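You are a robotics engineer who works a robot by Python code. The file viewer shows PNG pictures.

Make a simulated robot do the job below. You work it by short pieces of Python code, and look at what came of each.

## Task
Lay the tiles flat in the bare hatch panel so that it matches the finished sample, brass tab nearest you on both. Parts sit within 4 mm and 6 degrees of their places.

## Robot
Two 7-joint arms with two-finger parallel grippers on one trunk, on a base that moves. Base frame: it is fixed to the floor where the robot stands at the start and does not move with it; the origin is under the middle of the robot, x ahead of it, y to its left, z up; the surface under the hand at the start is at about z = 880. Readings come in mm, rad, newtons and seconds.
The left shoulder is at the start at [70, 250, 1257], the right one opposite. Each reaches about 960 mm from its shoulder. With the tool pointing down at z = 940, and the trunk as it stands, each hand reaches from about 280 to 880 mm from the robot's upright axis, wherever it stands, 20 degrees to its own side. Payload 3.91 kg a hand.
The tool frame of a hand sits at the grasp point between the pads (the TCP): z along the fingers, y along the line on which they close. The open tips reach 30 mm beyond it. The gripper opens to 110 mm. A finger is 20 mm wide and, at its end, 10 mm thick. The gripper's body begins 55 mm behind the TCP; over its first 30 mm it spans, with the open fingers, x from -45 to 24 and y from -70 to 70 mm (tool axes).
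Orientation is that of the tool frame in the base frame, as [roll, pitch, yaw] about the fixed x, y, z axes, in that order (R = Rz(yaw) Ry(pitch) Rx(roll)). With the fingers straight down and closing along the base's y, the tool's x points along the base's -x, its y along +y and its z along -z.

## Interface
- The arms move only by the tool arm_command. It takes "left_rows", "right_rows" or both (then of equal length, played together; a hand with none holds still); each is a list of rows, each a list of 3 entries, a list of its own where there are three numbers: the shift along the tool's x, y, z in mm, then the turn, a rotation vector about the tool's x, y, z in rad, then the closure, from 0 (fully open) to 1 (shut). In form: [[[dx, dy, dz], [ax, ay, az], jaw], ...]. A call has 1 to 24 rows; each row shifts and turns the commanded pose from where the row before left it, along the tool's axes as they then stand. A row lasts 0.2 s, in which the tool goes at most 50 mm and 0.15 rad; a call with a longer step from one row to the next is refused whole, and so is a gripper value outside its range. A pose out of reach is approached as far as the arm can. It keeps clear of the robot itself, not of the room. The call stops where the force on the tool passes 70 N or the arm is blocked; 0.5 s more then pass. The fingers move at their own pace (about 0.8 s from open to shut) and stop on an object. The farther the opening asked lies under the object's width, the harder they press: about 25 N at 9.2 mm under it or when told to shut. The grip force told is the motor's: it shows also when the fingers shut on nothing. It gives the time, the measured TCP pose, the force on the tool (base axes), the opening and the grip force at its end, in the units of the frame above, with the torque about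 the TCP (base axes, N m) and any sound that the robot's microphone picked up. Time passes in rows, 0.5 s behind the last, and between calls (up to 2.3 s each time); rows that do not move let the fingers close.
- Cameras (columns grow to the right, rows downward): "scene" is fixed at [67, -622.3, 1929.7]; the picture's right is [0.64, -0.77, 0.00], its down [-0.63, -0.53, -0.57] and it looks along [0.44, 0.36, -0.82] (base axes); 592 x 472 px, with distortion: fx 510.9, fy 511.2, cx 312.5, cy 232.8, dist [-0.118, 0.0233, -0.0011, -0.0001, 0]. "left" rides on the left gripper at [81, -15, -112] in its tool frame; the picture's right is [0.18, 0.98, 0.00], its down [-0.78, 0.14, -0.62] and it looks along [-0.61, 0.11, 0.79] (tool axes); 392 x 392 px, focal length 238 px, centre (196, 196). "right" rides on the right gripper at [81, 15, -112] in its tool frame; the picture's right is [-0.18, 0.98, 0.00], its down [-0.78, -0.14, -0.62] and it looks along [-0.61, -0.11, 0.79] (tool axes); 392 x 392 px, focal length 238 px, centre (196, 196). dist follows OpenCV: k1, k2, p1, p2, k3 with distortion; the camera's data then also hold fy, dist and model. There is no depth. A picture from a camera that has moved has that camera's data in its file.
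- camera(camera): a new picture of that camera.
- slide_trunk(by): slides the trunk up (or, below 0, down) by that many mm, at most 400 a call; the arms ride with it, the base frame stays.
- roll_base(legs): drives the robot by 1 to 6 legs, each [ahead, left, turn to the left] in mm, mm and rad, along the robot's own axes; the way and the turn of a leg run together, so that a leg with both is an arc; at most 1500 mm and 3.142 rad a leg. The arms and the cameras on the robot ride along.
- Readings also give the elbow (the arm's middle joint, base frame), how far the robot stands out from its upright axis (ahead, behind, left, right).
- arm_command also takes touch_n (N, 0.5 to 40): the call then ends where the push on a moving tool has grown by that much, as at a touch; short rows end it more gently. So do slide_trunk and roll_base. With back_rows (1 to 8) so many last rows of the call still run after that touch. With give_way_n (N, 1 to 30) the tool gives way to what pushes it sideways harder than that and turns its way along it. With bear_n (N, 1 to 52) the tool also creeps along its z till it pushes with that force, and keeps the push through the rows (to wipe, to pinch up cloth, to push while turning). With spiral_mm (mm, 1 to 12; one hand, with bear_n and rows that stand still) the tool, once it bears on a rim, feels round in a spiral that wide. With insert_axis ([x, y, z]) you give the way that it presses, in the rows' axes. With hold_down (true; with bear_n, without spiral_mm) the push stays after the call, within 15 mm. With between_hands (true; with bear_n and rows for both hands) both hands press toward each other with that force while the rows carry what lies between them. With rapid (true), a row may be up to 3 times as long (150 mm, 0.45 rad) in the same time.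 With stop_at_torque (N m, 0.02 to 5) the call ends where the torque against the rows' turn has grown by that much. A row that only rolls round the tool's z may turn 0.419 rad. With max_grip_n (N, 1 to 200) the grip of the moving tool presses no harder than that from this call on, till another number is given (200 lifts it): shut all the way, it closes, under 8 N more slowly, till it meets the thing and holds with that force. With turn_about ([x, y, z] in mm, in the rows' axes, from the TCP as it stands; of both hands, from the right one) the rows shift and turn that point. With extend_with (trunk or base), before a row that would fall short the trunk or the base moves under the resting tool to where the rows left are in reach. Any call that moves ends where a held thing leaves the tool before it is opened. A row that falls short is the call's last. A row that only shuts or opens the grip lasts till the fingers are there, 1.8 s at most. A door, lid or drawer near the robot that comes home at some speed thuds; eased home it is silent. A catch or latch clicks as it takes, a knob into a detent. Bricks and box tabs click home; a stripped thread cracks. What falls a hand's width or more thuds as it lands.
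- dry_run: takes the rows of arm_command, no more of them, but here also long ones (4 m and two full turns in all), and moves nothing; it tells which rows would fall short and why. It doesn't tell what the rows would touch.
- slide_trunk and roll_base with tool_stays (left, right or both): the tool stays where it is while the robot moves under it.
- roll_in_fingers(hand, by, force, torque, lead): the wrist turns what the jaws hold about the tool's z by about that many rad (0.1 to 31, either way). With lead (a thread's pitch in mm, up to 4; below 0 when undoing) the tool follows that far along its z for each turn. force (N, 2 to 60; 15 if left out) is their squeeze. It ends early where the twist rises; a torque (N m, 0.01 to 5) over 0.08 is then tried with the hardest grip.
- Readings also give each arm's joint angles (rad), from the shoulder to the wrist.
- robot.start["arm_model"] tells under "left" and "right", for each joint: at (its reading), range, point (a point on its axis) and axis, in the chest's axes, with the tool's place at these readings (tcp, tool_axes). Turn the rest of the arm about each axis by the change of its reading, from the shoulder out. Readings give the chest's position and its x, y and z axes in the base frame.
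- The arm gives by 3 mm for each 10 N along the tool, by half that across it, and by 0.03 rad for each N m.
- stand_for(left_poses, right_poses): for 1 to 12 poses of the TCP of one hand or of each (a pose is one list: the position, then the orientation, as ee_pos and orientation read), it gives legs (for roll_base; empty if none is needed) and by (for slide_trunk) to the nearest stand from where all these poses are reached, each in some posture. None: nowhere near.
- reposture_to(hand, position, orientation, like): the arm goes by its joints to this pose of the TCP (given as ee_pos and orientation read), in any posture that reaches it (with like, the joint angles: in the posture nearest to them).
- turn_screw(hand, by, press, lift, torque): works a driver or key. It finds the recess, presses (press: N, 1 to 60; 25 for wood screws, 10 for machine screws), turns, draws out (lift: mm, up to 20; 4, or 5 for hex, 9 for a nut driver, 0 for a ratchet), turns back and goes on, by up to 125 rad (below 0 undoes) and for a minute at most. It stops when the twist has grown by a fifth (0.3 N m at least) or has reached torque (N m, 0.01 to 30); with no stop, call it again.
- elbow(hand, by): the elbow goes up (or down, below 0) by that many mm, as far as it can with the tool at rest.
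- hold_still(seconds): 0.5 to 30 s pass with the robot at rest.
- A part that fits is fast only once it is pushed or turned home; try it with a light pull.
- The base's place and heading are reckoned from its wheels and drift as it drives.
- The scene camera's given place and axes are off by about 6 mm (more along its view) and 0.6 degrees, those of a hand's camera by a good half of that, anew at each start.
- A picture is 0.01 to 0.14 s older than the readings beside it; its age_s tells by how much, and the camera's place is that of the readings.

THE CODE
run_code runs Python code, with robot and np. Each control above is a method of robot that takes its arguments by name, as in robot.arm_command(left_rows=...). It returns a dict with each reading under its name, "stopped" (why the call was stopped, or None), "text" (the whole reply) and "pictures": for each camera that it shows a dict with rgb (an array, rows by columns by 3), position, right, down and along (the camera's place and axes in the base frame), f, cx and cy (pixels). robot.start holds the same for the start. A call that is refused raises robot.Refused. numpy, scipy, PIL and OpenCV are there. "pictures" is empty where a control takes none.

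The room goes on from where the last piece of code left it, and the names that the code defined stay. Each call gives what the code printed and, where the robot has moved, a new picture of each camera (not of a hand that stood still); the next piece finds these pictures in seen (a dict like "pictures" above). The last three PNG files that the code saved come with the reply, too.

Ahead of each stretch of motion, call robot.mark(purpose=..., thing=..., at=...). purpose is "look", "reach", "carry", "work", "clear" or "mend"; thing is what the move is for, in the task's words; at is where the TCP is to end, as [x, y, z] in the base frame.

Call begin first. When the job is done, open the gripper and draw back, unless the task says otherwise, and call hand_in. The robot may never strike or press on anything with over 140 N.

Request:
begin()

```text
The code runs in /workdir/runs/start0.
time_s: 0.0
left_ee_pos: [497.1, -62.2, 1228.7]
left_orientation: [-3.141, 0.001, 3.141]
left_ft_force: [1.2, -0.3, 0.5]
left_moment: [-0.03, 0.0, 0.01]
left_opening: 109.9
left_grasp_force: 0.0
left_joint angles: [1.861, 0.188, -1.477, 1.662, -1.274, 1.688, -1.637]
left_elbow: [450.7, 308.1, 1369.3]
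right_ee_pos: [383.2, -451.9, 1216.8]
right_orientation: [3.139, -0.001, 3.141]
right_ft_force: [-0.8, 0.5, -0.5]
right_moment: [0.01, 0.02, 0.0]
right_opening: 110.1
right_grasp_force: 0.0
right_joint angles: [0.881, 1.499, -0.384, 2.166, -1.316, 2.004, -2.447]
right_elbow: [109.0, -649.4, 1247.7]
trunk travel left (down, up): [-692.0, 248.0]
robot x, y, heading: [0.4, 0.5, 0.003]
stands out: [543.0, 290.0, 364.0, 726.0]
chest position: [3.6, -2.3, 1256.8]
chest axes: [[1.0, 0.0, -0.0032], [0.0, 1.0, 0.0019], [0.0032, -0.0019, 1.0]]
at 0 s; pictures: scene, right, left
```

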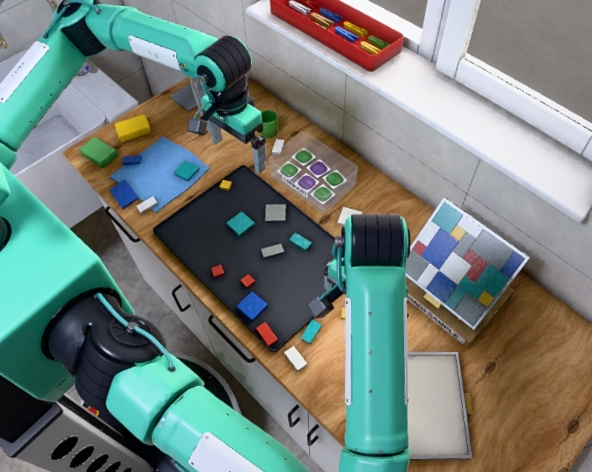

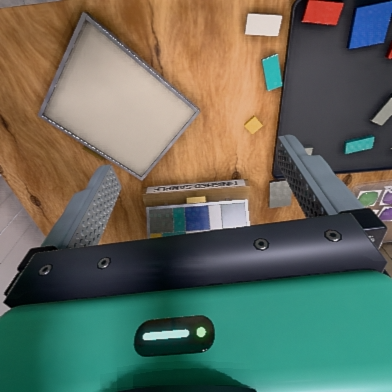

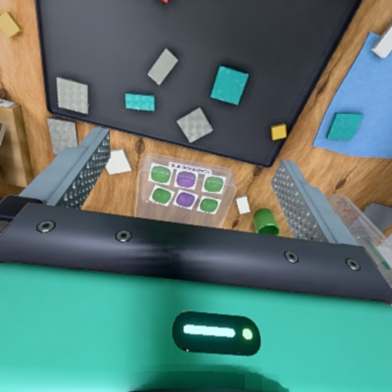

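```python
import cv2, json
from PIL import Image
S=robot.start
print(S.keys())
for k,p in S['pictures'].items():
    print(k,{a:(b if a!='rgb' else b.shape) for a,b in p.items()})
def up(rgb,box=None,s=3,name='a.png'):
    im=Image.fromarray(rgb)
    if box: im=im.crop(box)
    im=im.resize((int(im.width*s),int(im.height*s)),Image.BICUBIC)
    im.save(name); return im
up(S['pictures']['scene']['rgb'],None,2.5,'scene.png')
up(S['pictures']['scene']['rgb'],(390,180,550,360),6,'sample.png')
up(S['pictures']['right']['rgb'],None,3,'right.png')
print(S['arm_model'])
```

```text
dict_keys(['stopped', 'text', 'time_s', 'left_ee_pos', 'left_orientation', 'left_ft_force', 'left_moment', 'left_opening', 'left_grasp_force', 'left_joint angles', 'left_elbow', 'right_ee_pos', 'right_orientation', 'right_ft_force', 'right_moment', 'right_opening', 'right_grasp_force', 'right_joint angles', 'right_elbow', 'trunk travel left (down, up)', 'robot x, y, heading', 'stands out', 'chest position', 'chest axes', 'pictures', 'arm_model'])
scene {'position': array([  67. , -622.3, 1929.7]), 'right': array([ 0.6393, -0.7689,  0.    ]), 'down': array([-0.6319, -0.5254, -0.5697]), 'along': array([ 0.4381,  0.3642, -0.8218]), 'f': 510.9, 'cx': 312.5, 'cy': 232.8, 'fy': 511.2, 'dist': array([-1.18e-01,  2.33e-02, -1.10e-03, -1.00e-04,  0.00e+00]), 'model': 'radial', 'age_s': 0.091, 'rgb': (472, 592, 3)}
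right {'position': array([ 302.3, -439.1, 1329. ]), 'right': array([ 0.1787,  0.9839, -0.0013]), 'down': array([ 0.7767, -0.1403,  0.614 ]), 'along': array([ 0.6039, -0.1107, -0.7893]), 'f': 238.3, 'cx': 196.0, 'cy': 196.0, 'age_s': 0.022, 'rgb': (392, 392, 3)}
left {'position': array([ 416.8,  -76.3, 1340.7]), 'right': array([-0.179 ,  0.9838,  0.001 ]), 'down': array([0.776 , 0.1406, 0.6148]), 'along': array([ 0.6047,  0.1109, -0.7887]), 'f': 238.3, 'cx': 196.0, 'cy': 196.0, 'age_s': 0.016, 'rgb': (392, 392, 3)}
{'left': {'at': [1.86087, 0.18937, -1.4769, 1.66225, -1.27426, 1.68686, -1.63729], 'range': [[-1.15192, 2.96706], [-0.40143, 2.56563], [-2.56563, 2.56563], [0.03491, 2.51327], [-2.86234, 2.86234], [-2.00713, 2.00713], [-3.00197, 3.00197]], 'point': [[66.0, 176.7, 0.2], [66.0, 252.3, 0.1], [178.8, 275.0, 34.1], [445.1, 308.3, 116.4], [471.9, 192.9, 136.4], [488.4, -56.3, 166.4], [488.8, -56.5, 111.4]], 'axis': [[0.0, -1.0, 0.0019], [-0.289, 0.0018, 0.9573], [-0.9402, -0.1887, -0.2835], [0.3047, -0.0939, -0.9478], [-0.0656, 0.9907, -0.1193], [0.9977, 0.0668, 0.0059], [-0.0061, 0.003, 1.0]], 'slides': [False, False, False, False, False, False, False], 'tcp': [489.6, -56.9, -23.6], 'tool_axes': [[-1.0, -0.0003, -0.0061], [-0.0003, 1.0, -0.003], [0.0061, -0.003, -1.0]]}, 'right': {'at': [0.88069, 1.49941, -0.38327, 2.16578, -1.3165, 2.00451, -2.44713], 'range': [[-1.15192, 2.96706], [-0.40143, 2.56563], [-2.56563, 2.56563], [0.03491, 2.51327], [-2.86234, 2.86234], [-2.00713, 2.00713], [-3.00197, 3.00197]], 'point': [[66.0, -172.1, 0.9], [66.0, -247.7, 1.0], [72.6, -367.4, -4.2], [105.6, -646.1, -6.7], [198.6, -593.5, 47.9], [373.5, -447.1, 154.2], [373.8, -447.2, 99.2]], 'axis': [[0.0, -1.0, 0.0019], [-0.6342, -0.0014, -0.7732], [0.0551, -0.9975, -0.0434], [-0.4781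, -0.0645, 0.8759], [0.6951, 0.5819, 0.4223], [-0.6399, 0.7684, -0.0056], [0.0053, -0.0028, -1.0]], 'slides': [False, False, False, False, False, False, False], 'tcp': [374.5, -447.6, -35.8], 'tool_axes': [[-1.0, 0.0001, -0.0053], [0.0001, 1.0, -0.0028], [0.0053, -0.0028, -1.0]]}}
at 0 s; pictures: scene.png, sample.png, right.png
```

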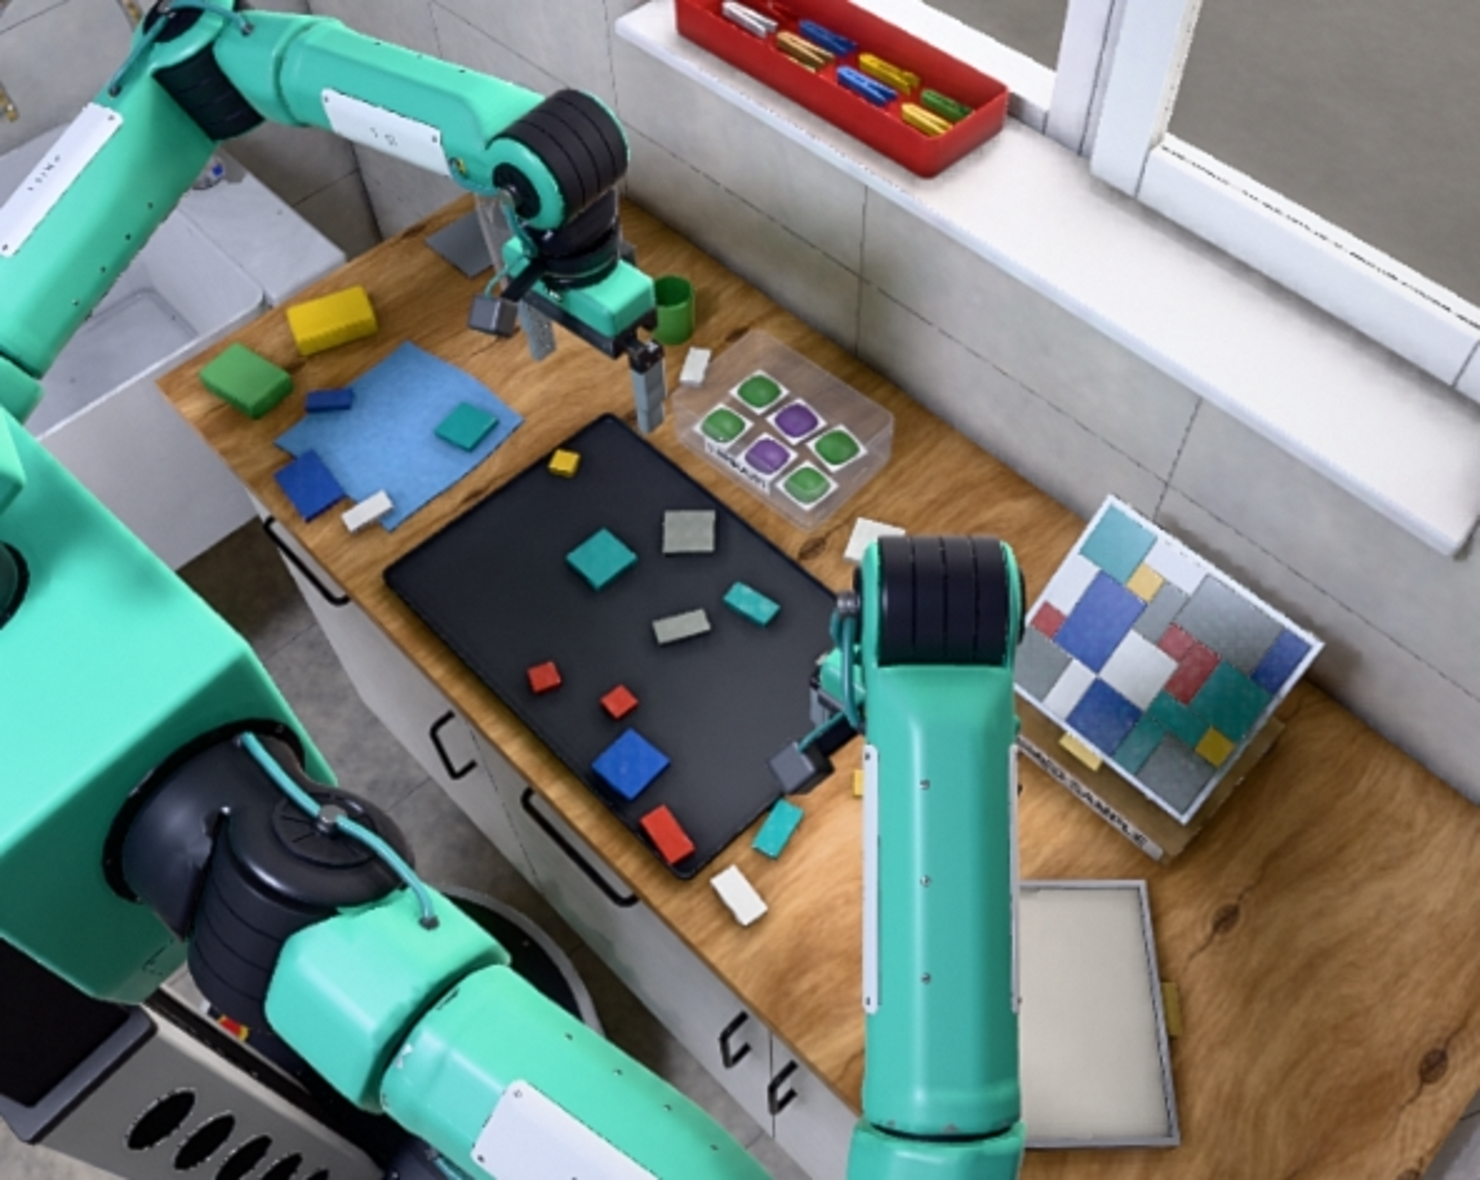

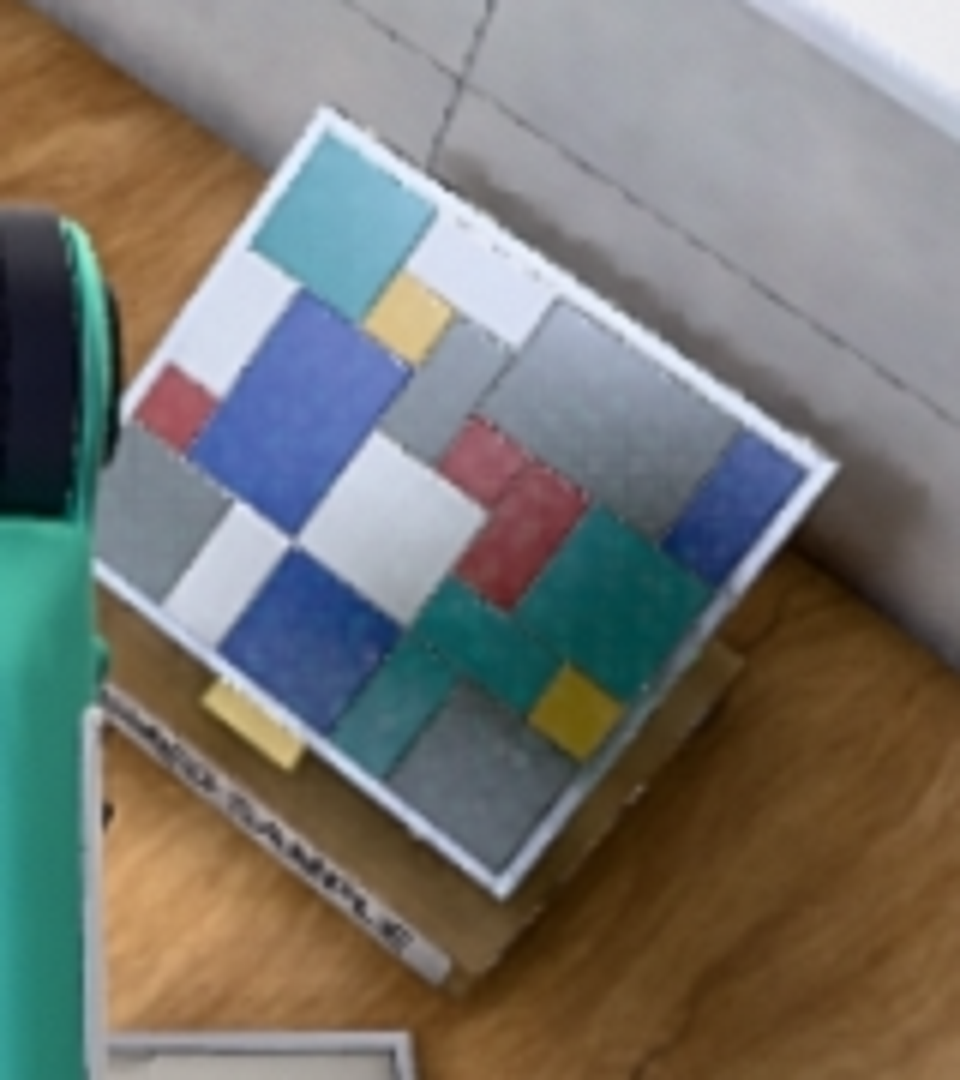

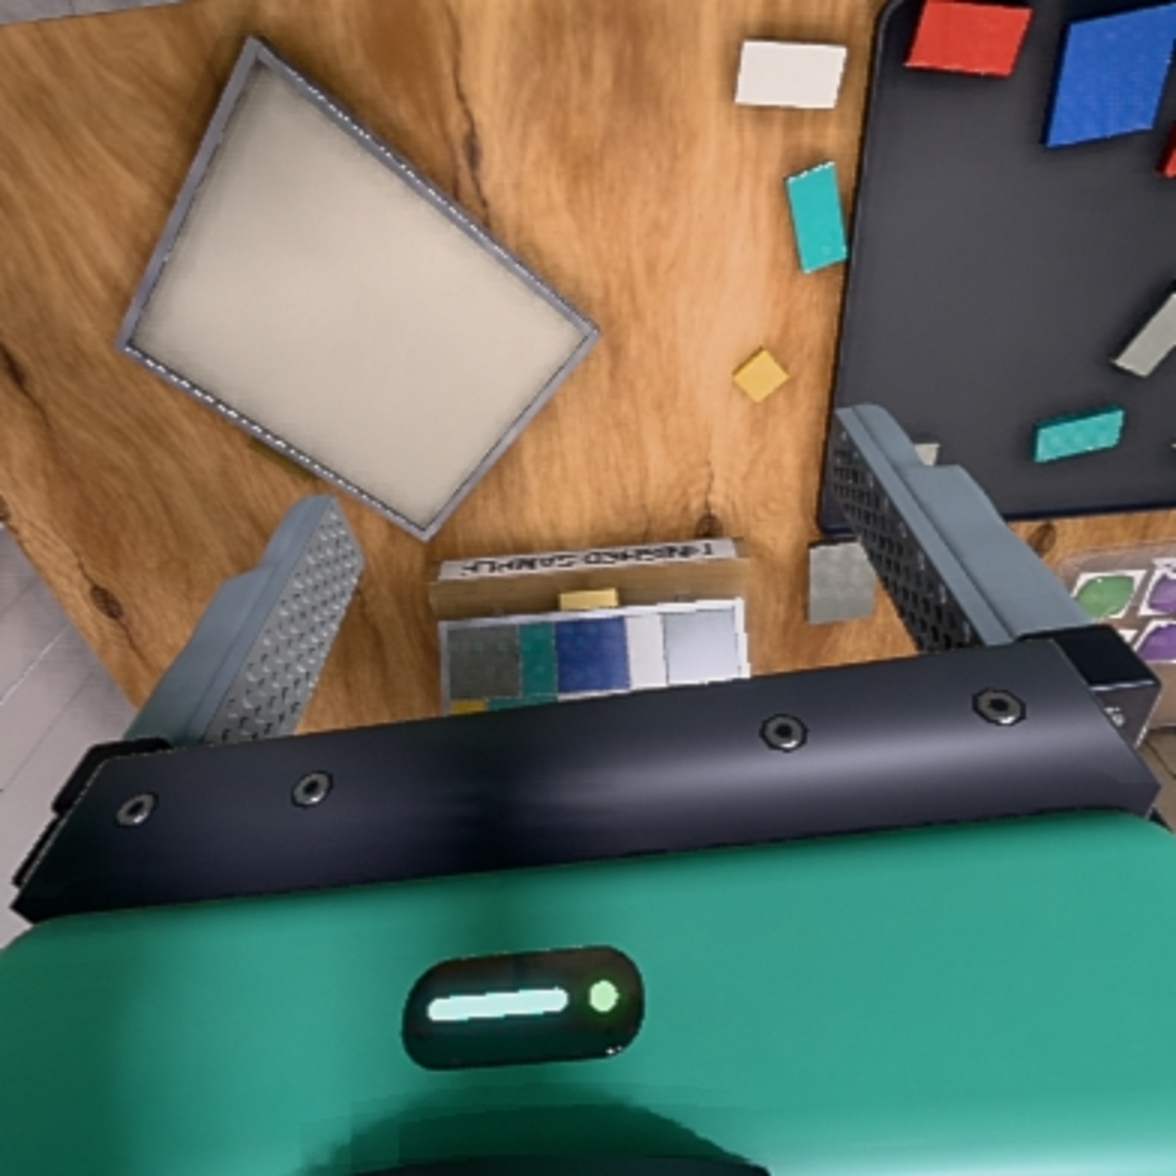

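```python
from scipy.spatial.transform import Rotation as Rot
def camR(p): 
    M=np.array([p['right'],p['down'],p['along']],float)
    U,_,Vt=np.linalg.svd(M); return U@Vt
def proj(p,P):
    P=np.asarray(P,float); q=(P-p['position'])@camR(p).T
    x=q[...,0]/q[...,2]; y=q[...,1]/q[...,2]
    if 'dist' in p:
        k1,k2,p1,p2,k3=p['dist']; r2=x*x+y*y; d=1+k1*r2+k2*r2**2+k3*r2**3
        x,y=x*d+2*p1*x*y+p2*(r2+2*x*x), y*d+p1*(r2+2*y*y)+2*p2*x*y
    return np.stack([p['f']*x+p['cx'],p.get('fy',p['f'])*y+p['cy']],-1)
def ray(p,uv):
    uv=np.asarray(uv,float)
    x=(uv[...,0]-p['cx'])/p['f']; y=(uv[...,1]-p['cy'])/p.get('fy',p['f'])
    if 'dist' in p:
        k1,k2,p1,p2,k3=p['dist']; x0,y0=x.copy(),y.copy()
        for _ in range(20):
            r2=x*x+y*y; d=1+k1*r2+k2*r2**2+k3*r2**3
            x,y=(x0-2*p1*x*y-p2*(r2+2*x*x))/d,(y0-p1*(r2+2*y*y)-2*p2*x*y)/d
    return np.stack([x,y,np.ones_like(x)],-1)@camR(p)
def hit(p,uv,z):
    d=ray(p,uv); t=(z-p['position'][2])/d[...,2]
    return p['position']+d*t[...,None]
def ortho(p,x0,x1,y0,y1,z,s=1.0,grid=50,name=None):
    # picture: up = +x, left = +y
    ys=y1-np.arange(int((y1-y0)*s))/s; xs=x1-np.arange(int((x1-x0)*s))/s
    Y,X=np.meshgrid(ys,xs); uv=proj(p,np.stack([X,Y,np.full_like(X,z)],-1)).astype(np.float32)
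    im=cv2.remap(p['rgb'],uv[...,0]-0.5,uv[...,1]-0.5,cv2.INTER_CUBIC)
    if grid:
        for x in range(int(np.ceil(x0/grid)*grid),int(x1),grid):
            r=int((x1-x)*s); cv2.line(im,(0,r),(10,r),(255,255,0),1); cv2.putText(im,str(x),(12,r+4),0,0.4,(255,255,0),1)
            for y in range(int(np.ceil(y0/grid)*grid),int(y1),grid):
                cv2.circle(im,(int((y1-y)*s),r),1,(255,0,255),-1)
        for y in range(int(np.ceil(y0/grid)*grid),int(y1),grid):
            c=int((y1-y)*s); cv2.line(im,(c,0),(c,10),(255,255,0),1); cv2.putText(im,str(y),(c-14,22),0,0.4,(255,255,0),1)
    if name: Image.fromarray(im).save(name)
    return im
P0=S['pictures']
ortho(P0['scene'],250,950,-850,500,888,1.2,name='o_scene.png')
ortho(P0['right'],250,950,-850,0,888,1.5,name='o_right.png')
ortho(P0['left'],350,1000,-400,450,888,1.5,name='o_left.png');
```

```text
at 0 s; pictures: o_scene.png, o_right.png, o_left.png
```

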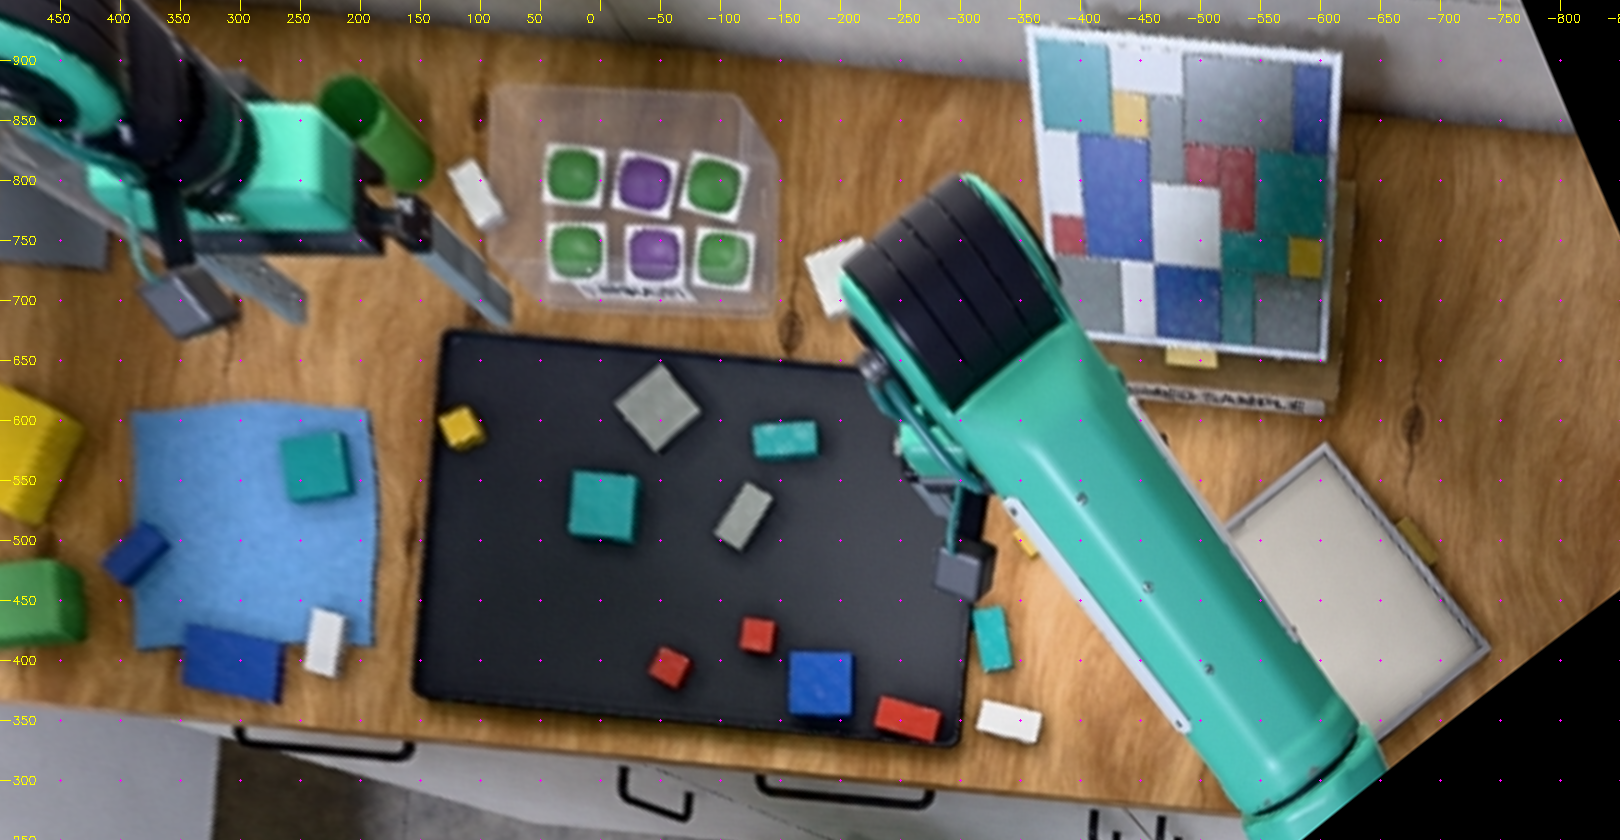

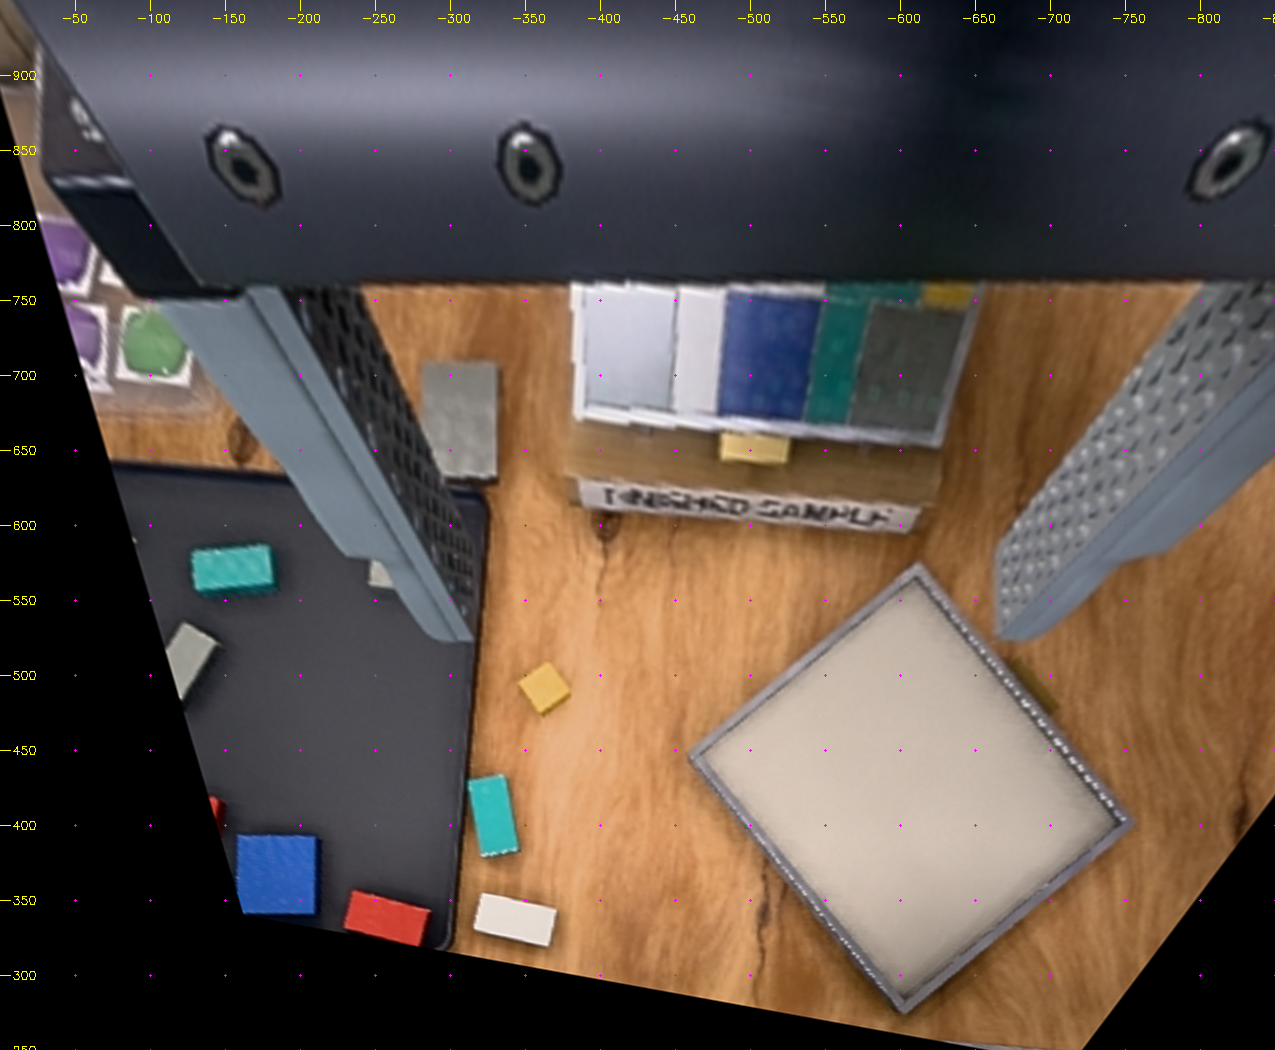

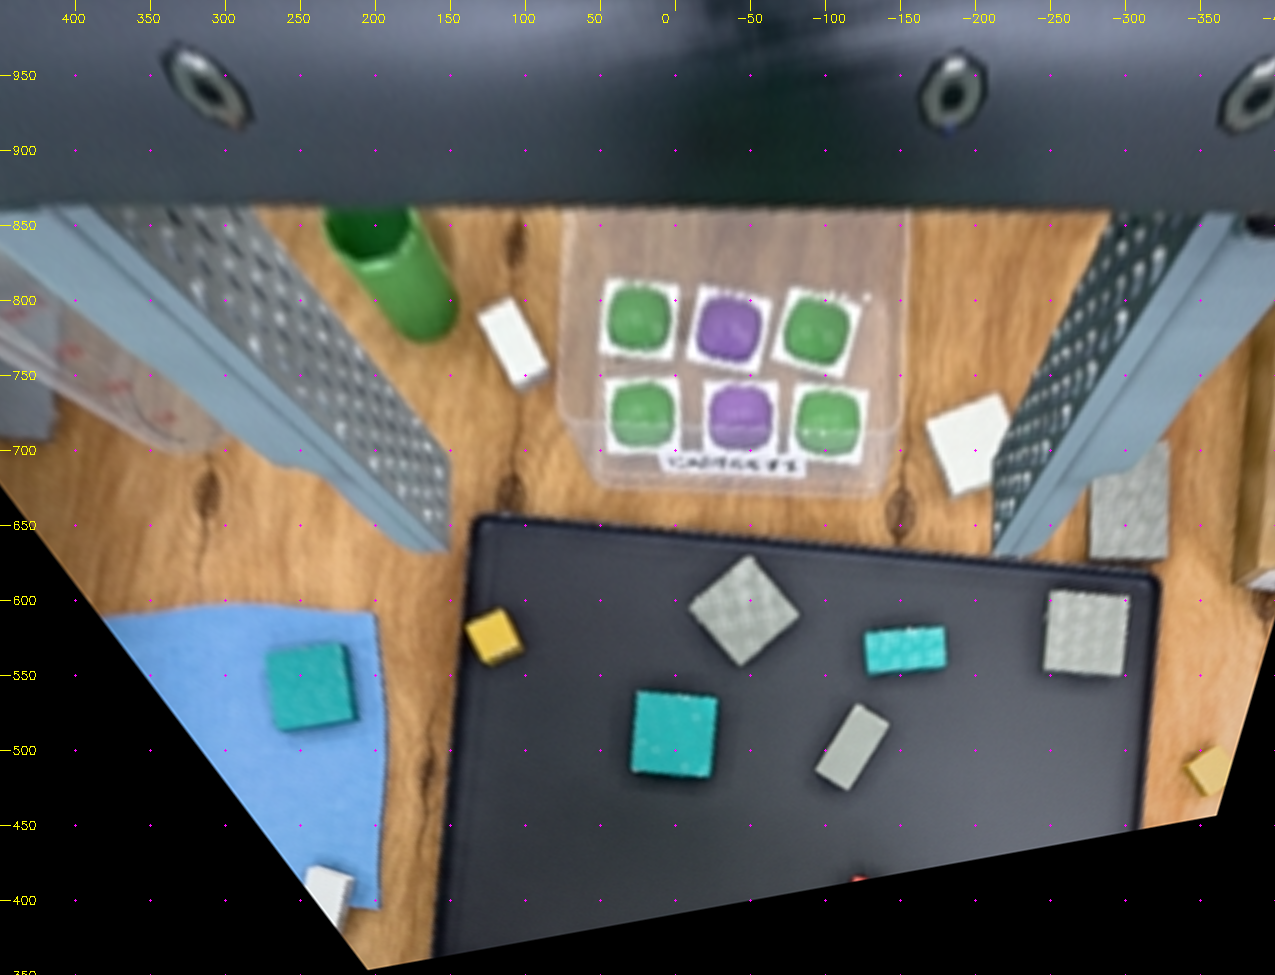

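```python
import time
def Rz(a): return Rot.from_euler('z',a).as_matrix()
R0=np.diag([-1.,1,-1])
def Rh(adeg): return Rz(np.radians(adeg))@R0
def pose6(p,adeg): return [float(v) for v in p]+[float(v) for v in Rot.from_matrix(Rh(adeg)).as_euler('xyz')]
poses=[pose6((490,385,915),-45),pose6((395,305,915),-6),pose6((772,108,915),25),pose6((543,242,915),5),pose6((336,-343,915),-10),pose6((395,-57,915),-20),pose6((410,-720,915),-50),pose6((410,-720,915),-140),pose6((545,-610,915),-140),pose6((310,-600,915),-50),pose6((310,-600,915),-140),pose6((490,385,1000),-45)]
r=robot.stand_for(right_poses=poses); print(r['text'])
sc=P0['scene']
for nm,uv,zs in [('TL',(0,0),(880,1250)),('L100',(0,100),(0,880,1250)),('L200',(0,200),(0,880,1250)),('sill front a',(246,8),(1000,1050,1100,1150)),('sill front b',(583,220),(1000,1050,1100,1150)),('wall foot',(343,140),(880,)),('wall foot2',(560,295),(880,)),('counter corner',(63,152),(880,)),('sink',(139,104),(880,))]:
    print(nm,[hit(sc,np.array(uv,float),z).round() for z in zs])
up(sc['rgb'],(0,0,300,240),4,'a.png');
up(P0['left']['rgb'],(0,0,392,260),3.5,'b.png');
```

```text
legs: [[0.0, 75.0, 0.0], [0.0, 0.0, 0.262]]
by: 0.0
TL [array([ 698., 1547.,  880.]), array([ 475.,  782., 1250.])]
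L100 [array([ 642., 2285.,    0.]), array([380., 959., 880.]), array([ 270.,  402., 1250.])]
L200 [array([ 242., 1572.,    0.]), array([162., 572., 880.]), array([ 129.,  151., 1250.])]
sill front a [array([1115.,  534., 1000.]), array([1059.,  472., 1050.]), array([1002.,  410., 1100.]), array([ 946.,  348., 1150.])]
sill front b [array([ 993., -672., 1000.]), array([ 944., -670., 1050.]), array([ 894., -667., 1100.]), array([ 844., -664., 1150.])]
wall foot [array([932., -17., 880.])]
wall foot2 [array([ 864., -723.,  880.])]
counter corner [array([382., 583., 880.])]
sink [array([656., 568., 880.])]
at 0 s; pictures: scene, a.png, b.png
```

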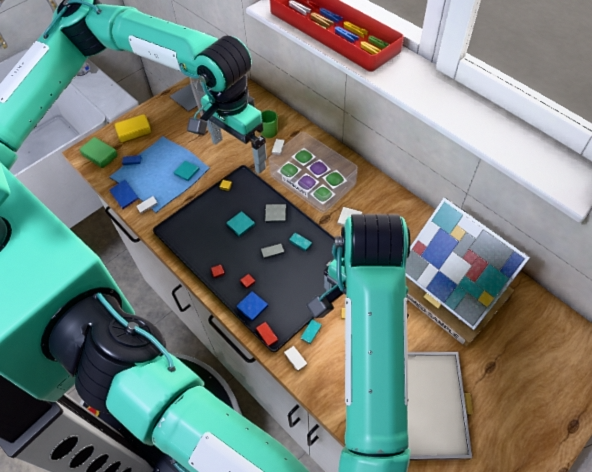

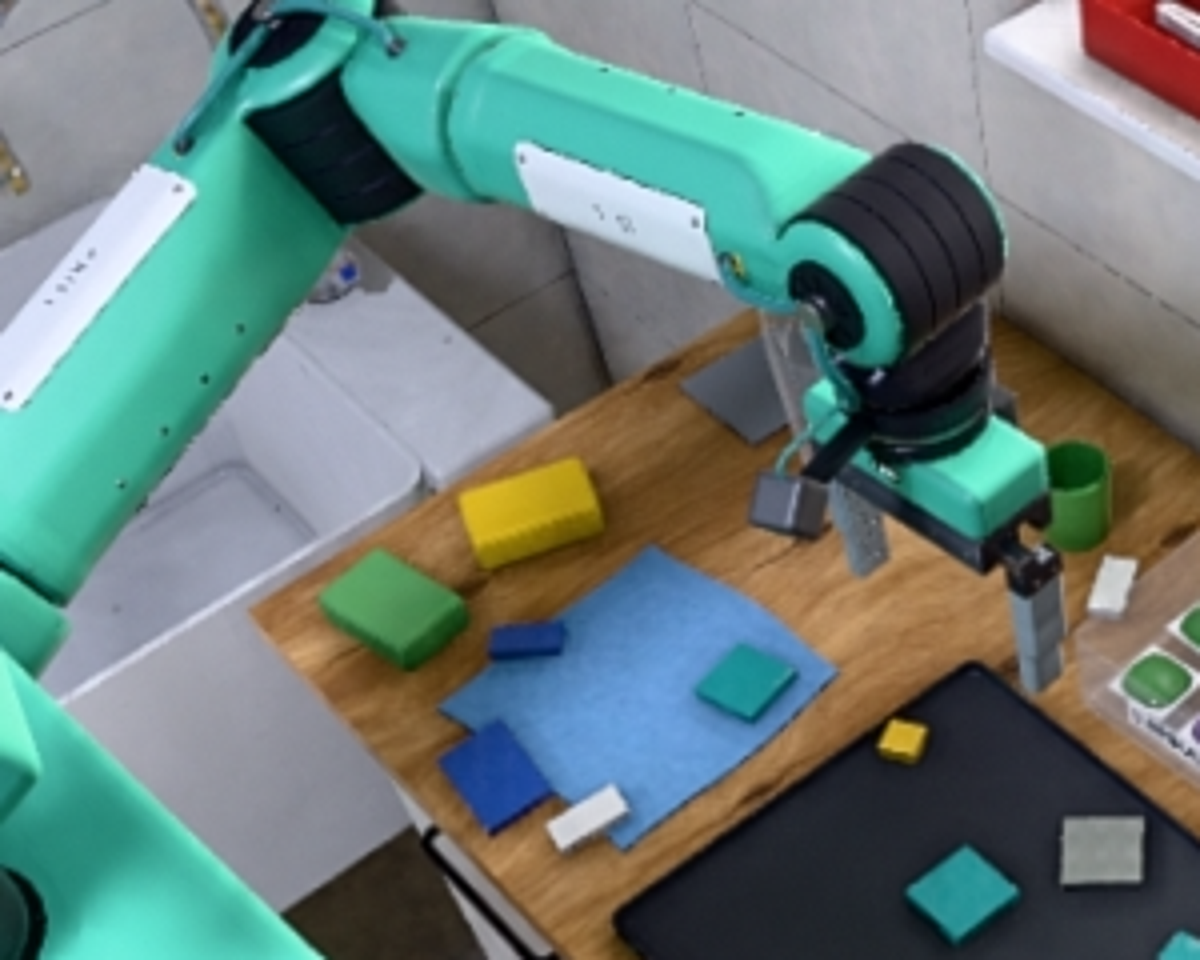

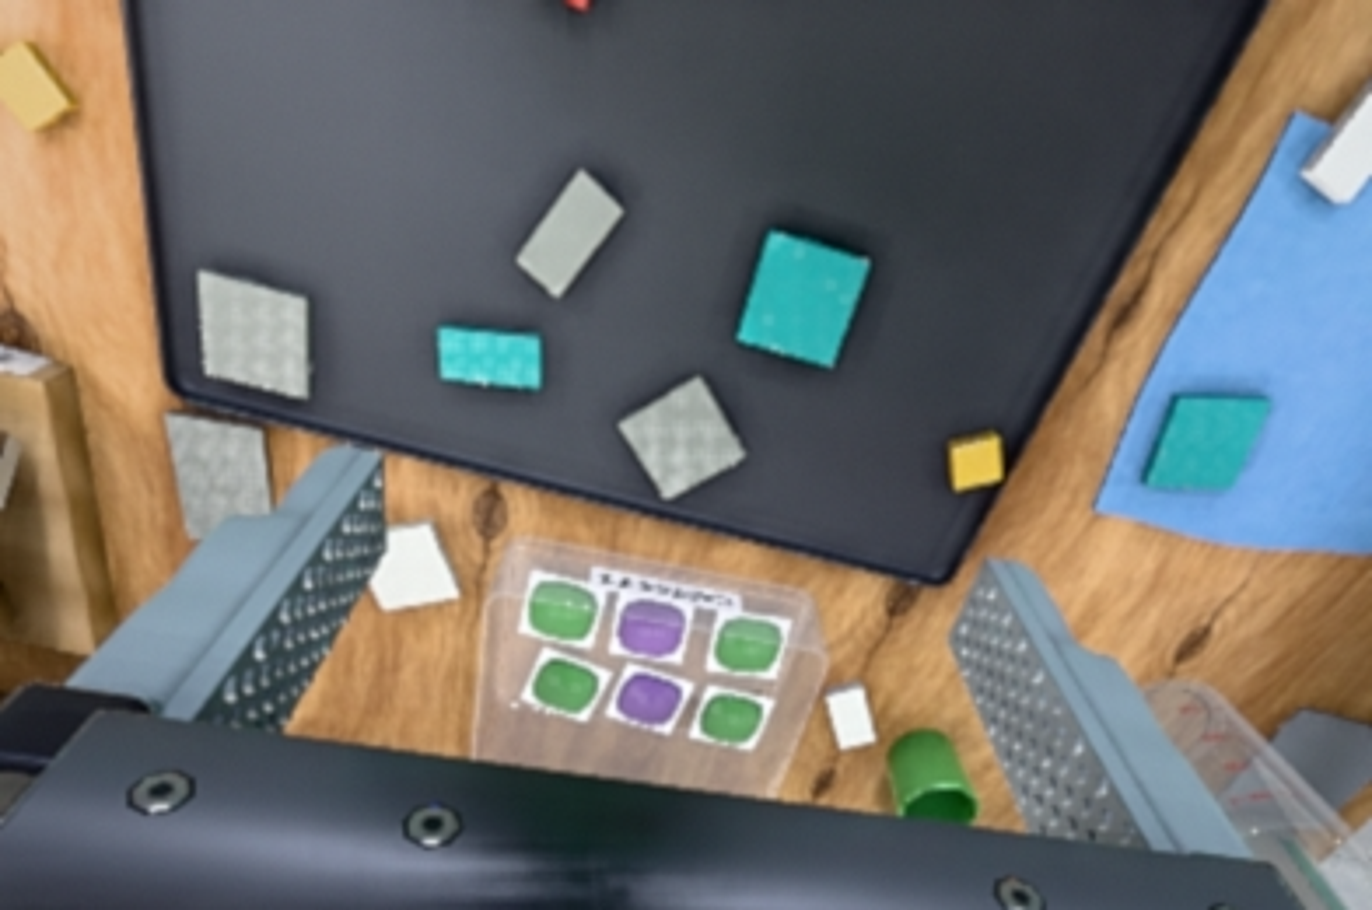

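```python
up(sc['rgb'],(0,200,360,472),4,'a.png');
ortho(sc,-300,600,-700,500,250,0.9,100,name='b.png');
from scipy.optimize import least_squares
AM=S['arm_model']
def fk(h,q):
    m=AM[h]; R=np.eye(3); t=np.zeros(3); pts=[]
    for i in range(7):
        ax=np.array(m['axis'][i]); ax=ax/np.linalg.norm(ax); pt=np.array(m['point'][i])
        pts.append(R@pt+t)
        Ri=Rot.from_rotvec(ax*(q[i]-m['at'][i])).as_matrix()
        t=R@(pt-Ri@pt)+t; R=R@Ri
    return R@np.array(m['tcp'])+t, R@np.array(m['tool_axes']).T, np.array(pts)
def ik(h,p,R,q0,stand=(0,0,0),cz=1256.8):
    Rb=Rz(stand[2]); pc=Rb.T@(np.array(p,float)-[stand[0],stand[1],cz])-[3.6,-2.3,0]; Rc=Rb.T@R
    lo,hi=np.array(AM[h]['range']).T; mid=(lo+hi)/2
    def f(q):
        a,b,_=fk(h,q)
        bar=0.6*np.maximum(0,0.35-np.minimum(q-lo,hi-q))
        return np.r_[a-pc,200*Rot.from_matrix(b@Rc.T).as_rotvec(),0.05*(q-q0),bar*3]
    s=least_squares(f,np.clip(q0,lo+1e-3,hi-1e-3),bounds=(lo,hi))
    q=s.x; return q,np.linalg.norm(s.fun[:6]),np.minimum(q-lo,hi-q),Rb@(fk(h,q)[2][3]+[3.6,-2.3,0])+[stand[0],stand[1],cz]
tests=[((490,385,915),-45),((395,305,915),-6),((772,108,915),25),((772,108,1000),25),((336,-343,915),-10),((337,-258,915),-15),((367,-185,915),-90),((395,-57,915),-20),((410,-720,915),-50),((410,-720,915),-140),((545,-610,915),-140),((310,-600,915),-50),((310,-600,915),-140),((450,-490,915),-50)]
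q0=np.array(S['right_joint angles']); q0[6]+=0.7
for st in [(0,75,0.26),(0,110,0.15),(0,140,0.1)]:
    print(st)
    for p,a in tests:
        q,e,m,el=ik('right',p,Rh(a),q0,st); print(p,a,q.round(2),round(e,1),m.min().round(2),m.argmin(),el.round())
```

```text
(0, 75, 0.26)
(490, 385, 915) -45 [ 1.25 -0.13 -1.55  1.19 -1.89  1.51 -0.77] 0.0 0.27 1 [ 475.   16. 1135.]
(395, 305, 915) -6 [ 1.11  0.05 -1.5   1.67 -2.02  1.66 -1.19] 0.0 0.35 5 [ 479.  -55. 1081.]
(772, 108, 915) 25 [ 1.39  0.32 -1.66  0.93 -1.62  1.35 -2.7 ] 0.0 0.3 6 [ 526. -156. 1187.]
(772, 108, 1000) 25 [ 1.44  0.36 -1.51  1.01 -1.68  1.52 -2.67] 0.0 0.33 6 [ 529. -171. 1211.]
(336, -343, 915) -10 [ 0.55  1.96 -1.41  2.39 -1.99  0.78 -2.07] 0.0 0.12 3 [ 164. -530. 1374.]
(337, -258, 915) -15 [ 0.4   1.77 -1.18  2.51 -2.13  0.98 -1.66] 0.0 0.0 3 [ 216. -535. 1319.]
(367, -185, 915) -90 [ 0.21  1.46 -0.79  2.5  -2.11  1.33 -0.26] 0.0 0.02 3 [ 258. -525. 1205.]
(395, -57, 915) -20 [ 0.67  1.   -1.13  2.4  -2.13  1.66 -1.26] 0.0 0.11 3 [ 362. -425. 1083.]
(410, -720, 915) -50 [ 1.79  1.96 -2.08  1.22 -1.54  1.26 -2.73] 0.0 0.27 6 [ 103. -546. 1219.]
(410, -720, 915) -140 [ 0.63  1.85 -1.55  1.22 -0.91  0.88 -1.31] 0.0 0.72 1 [ 180. -539. 1332.]
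(545, -610, 915) -140 [ 0.45  1.68 -1.05  1.3  -1.28  1.04 -0.87] 0.0 0.88 1 [ 231. -535. 1288.]
(310, -600, 915) -50 [ 1.05  2.15 -1.85  1.81 -1.41  0.82 -2.46] 0.0 0.41 1 [  46. -528. 1355.]
(310, -600, 915) -140 [ 0.82  2.12 -1.77  1.81 -1.28  0.69 -0.94] 0.0 0.44 1 [  82. -524. 1387.]
(450, -490, 915) -50 [ 0.62  1.89 -1.34  1.87 -1.48  0.85 -2.03] 0.0 0.65 3 [ 174. -537. 1348.]
(0, 110, 0.15)
(490, 385, 915) -45 [ 1.24 -0.18 -1.56  1.2  -1.9   1.52 -0.82] 0.0 0.23 1 [ 458.   17. 1131.]
(395, 305, 915) -6 [ 1.11  0.01 -1.52  1.69 -2.02  1.66 -1.24] 0.0 0.35 5 [ 459.  -59. 1081.]
(772, 108, 915) 25 [ 1.4   0.21 -1.69  0.82 -1.59  1.34 -2.8 ] 0.0 0.2 6 [ 501. -130. 1188.]
(772, 108, 1000) 25 [ 1.49  0.25 -1.61  0.91 -1.59  1.47 -2.76] 0.0 0.24 6 [ 505. -146. 1226.]
(336, -343, 915) -10 [ 0.51  1.88 -1.26  2.3  -1.88  0.86 -2.22] 0.0 0.21 3 [ 120. -516. 1351.]
(337, -258, 915) -15 [ 0.38  1.71 -1.06  2.43 -2.03  1.05 -1.84] 0.0 0.08 3 [ 161. -522. 1297.]
(367, -185, 915) -90 [ 0.2   1.38 -0.7   2.43 -2.07  1.41 -0.44] 0.0 0.09 3 [ 198. -507. 1173.]
(395, -57, 915) -20 [ 0.72  0.97 -1.15  2.35 -2.11  1.66 -1.39] 0.0 0.16 3 [ 317. -419. 1083.]
(410, -720, 915) -50 [ 1.82  1.73 -2.22  1.07 -1.41  1.2  -2.8 ] 0.0 0.2 6 [ 122. -526. 1234.]
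(410, -720, 915) -140 [ 0.45  1.7  -1.2   1.07 -1.05  1.02 -1.31] 0.0 0.87 1 [ 158. -522. 1291.]
(545, -610, 915) -140 [ 0.42  1.45 -0.69  1.14 -1.56  1.28 -0.92] 0.0 0.73 5 [ 203. -512. 1210.]
(310, -600, 915) -50 [ 0.85  2.   -1.65  1.7  -1.31  0.82 -2.53] 0.0 0.47 6 [  51. -511. 1354.]
(310, -600, 915) -140 [ 0.68  2.   -1.56  1.7  -1.23  0.74 -0.99] 0.0 0.57 1 [  70. -509. 1372.]
(450, -490, 915) -50 [ 0.53  1.76 -1.12  1.76 -1.5   0.97 -2.1 ] 0.0 0.76 3 [ 144. -522. 1312.]
(0, 140, 0.1)
(490, 385, 915) -45 [ 1.23 -0.16 -1.56  1.26 -1.91  1.53 -0.83] 0.0 0.24 1 [ 454.   17. 1127.]
(395, 305, 915) -6 [ 1.11  0.04 -1.54  1.74 -2.02  1.66 -1.26] 0.0 0.35 5 [ 451.  -60. 1081.]
(772, 108, 915) 25 [ 1.4   0.18 -1.69  0.79 -1.58  1.35 -2.86] 0.0 0.15 6 [ 488. -115. 1188.]
(772, 108, 1000) 25 [ 1.49  0.23 -1.62  0.89 -1.59  1.47 -2.81] 0.0 0.19 6 [ 492. -132. 1227.]
(336, -343, 915) -10 [ 0.51  1.85 -1.21  2.23 -1.81  0.89 -2.34] 0.0 0.28 3 [  94. -493. 1342.]
(337, -258, 915) -15 [ 0.4   1.7  -1.03  2.37 -1.97  1.05 -1.96] 0.0 0.14 3 [ 130. -499. 1295.]
(367, -185, 915) -90 [ 0.24  1.39 -0.71  2.38 -2.03  1.39 -0.53] 0.0 0.13 3 [ 168. -488. 1181.]
(395, -57, 915) -20 [ 0.69  0.99 -1.1   2.33 -2.1   1.66 -1.49] 0.0 0.18 3 [ 282. -409. 1083.]
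(410, -720, 915) -50 [ 0.58  1.57 -1.14  0.9  -1.2   1.15 -2.92] 0.0 0.08 6 [ 151. -498. 1249.]
(410, -720, 915) -140 [ 0.36  1.57 -0.91  0.9  -1.2   1.15 -1.35] 0.0 0.86 5 [ 151. -498. 1249.]
(545, -610, 915) -140 [ 0.54  1.31 -0.61  0.99 -1.73  1.41 -1.02] 0.0 0.6 5 [ 205. -476. 1169.]
(310, -600, 915) -50 [ 0.77  1.92 -1.55  1.61 -1.27  0.85 -2.6 ] 0.0 0.4 6 [  49. -490. 1344.]
(310, -600, 915) -140 [ 0.63  1.93 -1.46  1.61 -1.2   0.8  -1.05] 0.0 0.64 1 [  63. -488. 1357.]
(450, -490, 915) -50 [ 0.48  1.69 -1.01  1.66 -1.5   1.04 -2.18] 0.0 0.82 6 [ 129. -499. 1290.]
at 0 s; pictures: a.png, b.png
```

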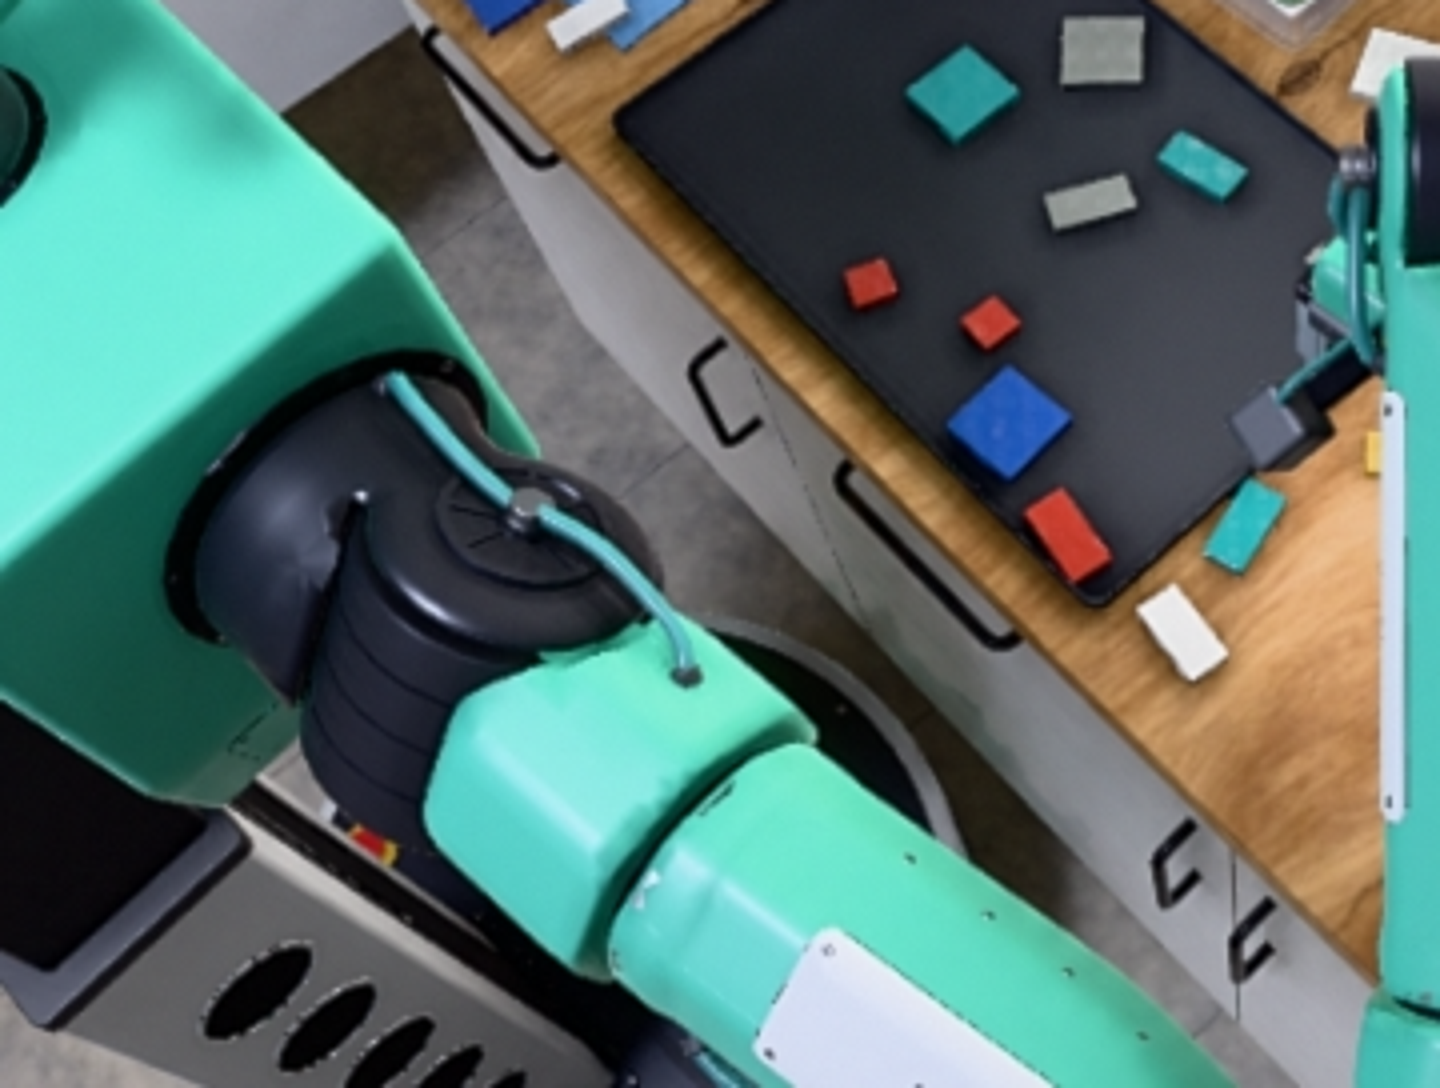

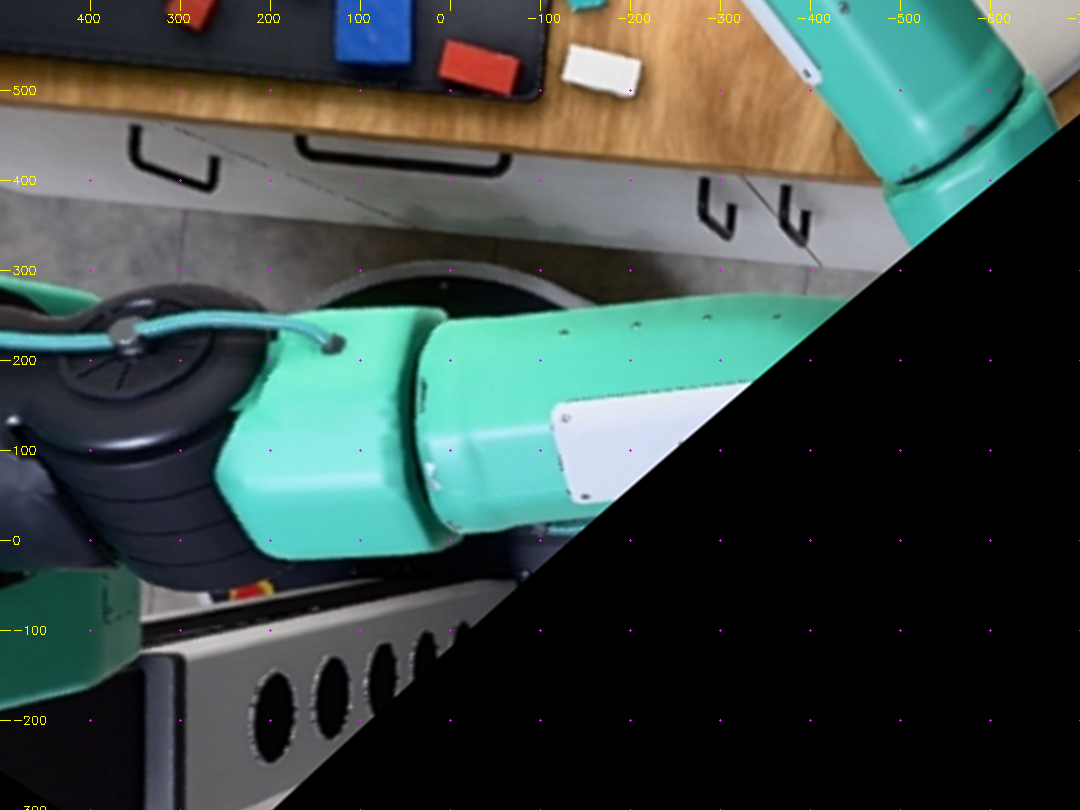

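```python
def tool(r,h='right'):
    return np.array(r[h+'_ee_pos'],float), Rot.from_euler('xyz',r[h+'_orientation']).as_matrix()
tp,tR=tool(S); pr=P0['right']
print((pr['position']-tp)@tR, camR(pr)@tR)
def planeview(p,o,ex,ey,w,h,s,interp=cv2.INTER_CUBIC):
    X,Y=np.meshgrid(np.arange(int(w*s))/s,np.arange(int(h*s))/s)
    uv=proj(p,o+X[...,None]*ex+Y[...,None]*ey).astype(np.float32)
    return cv2.remap(p['rgb'],uv[...,0]-0.5,uv[...,1]-0.5,interp)
ims=[]
for sy in (-55,55):
    im=planeview(pr,tp+tR@np.array([-25,sy,-20.]),tR[:,0],tR[:,2],50,60,12)
    for x in (-10,0,10): cv2.line(im,((x+25)*12,0),((x+25)*12,720),(255,255,0),1)
    for z in (0,20,25,30): cv2.line(im,(0,(z+20)*12),(600,(z+20)*12),(255,255,0),1)
    ims.append(im)
Image.fromarray(np.hstack(ims)).save('a.png')
# sample rectification
src=np.float32([[331,128],[808,468],[500,876],[58,535]])/6+[390,180]
H=cv2.getPerspectiveTransform(np.float32([[50,50],[850,50],[850,750],[50,750]]),np.float32(src-0.5))
im=cv2.warpPerspective(sc['rgb'],H,(900,850),flags=cv2.INTER_CUBIC|cv2.WARP_INVERSE_MAP)
for i in range(9):
    for j in range(8): cv2.circle(im,(50+100*i,50+100*j),3,(255,0,255),-1)
Image.fromarray(im).save('b.png')
up(pr['rgb'],(30,0,210,190),7,'c.png');
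```

```text
[  81.01973129   13.04269472 -112.0855979 ] [[-0.17812762  0.98400062  0.00364985]
 [-0.77620967 -0.13823084 -0.61513477]
 [-0.60478847 -0.11240554  0.78841353]]
at 0 s; pictures: a.png, b.png, c.png
```

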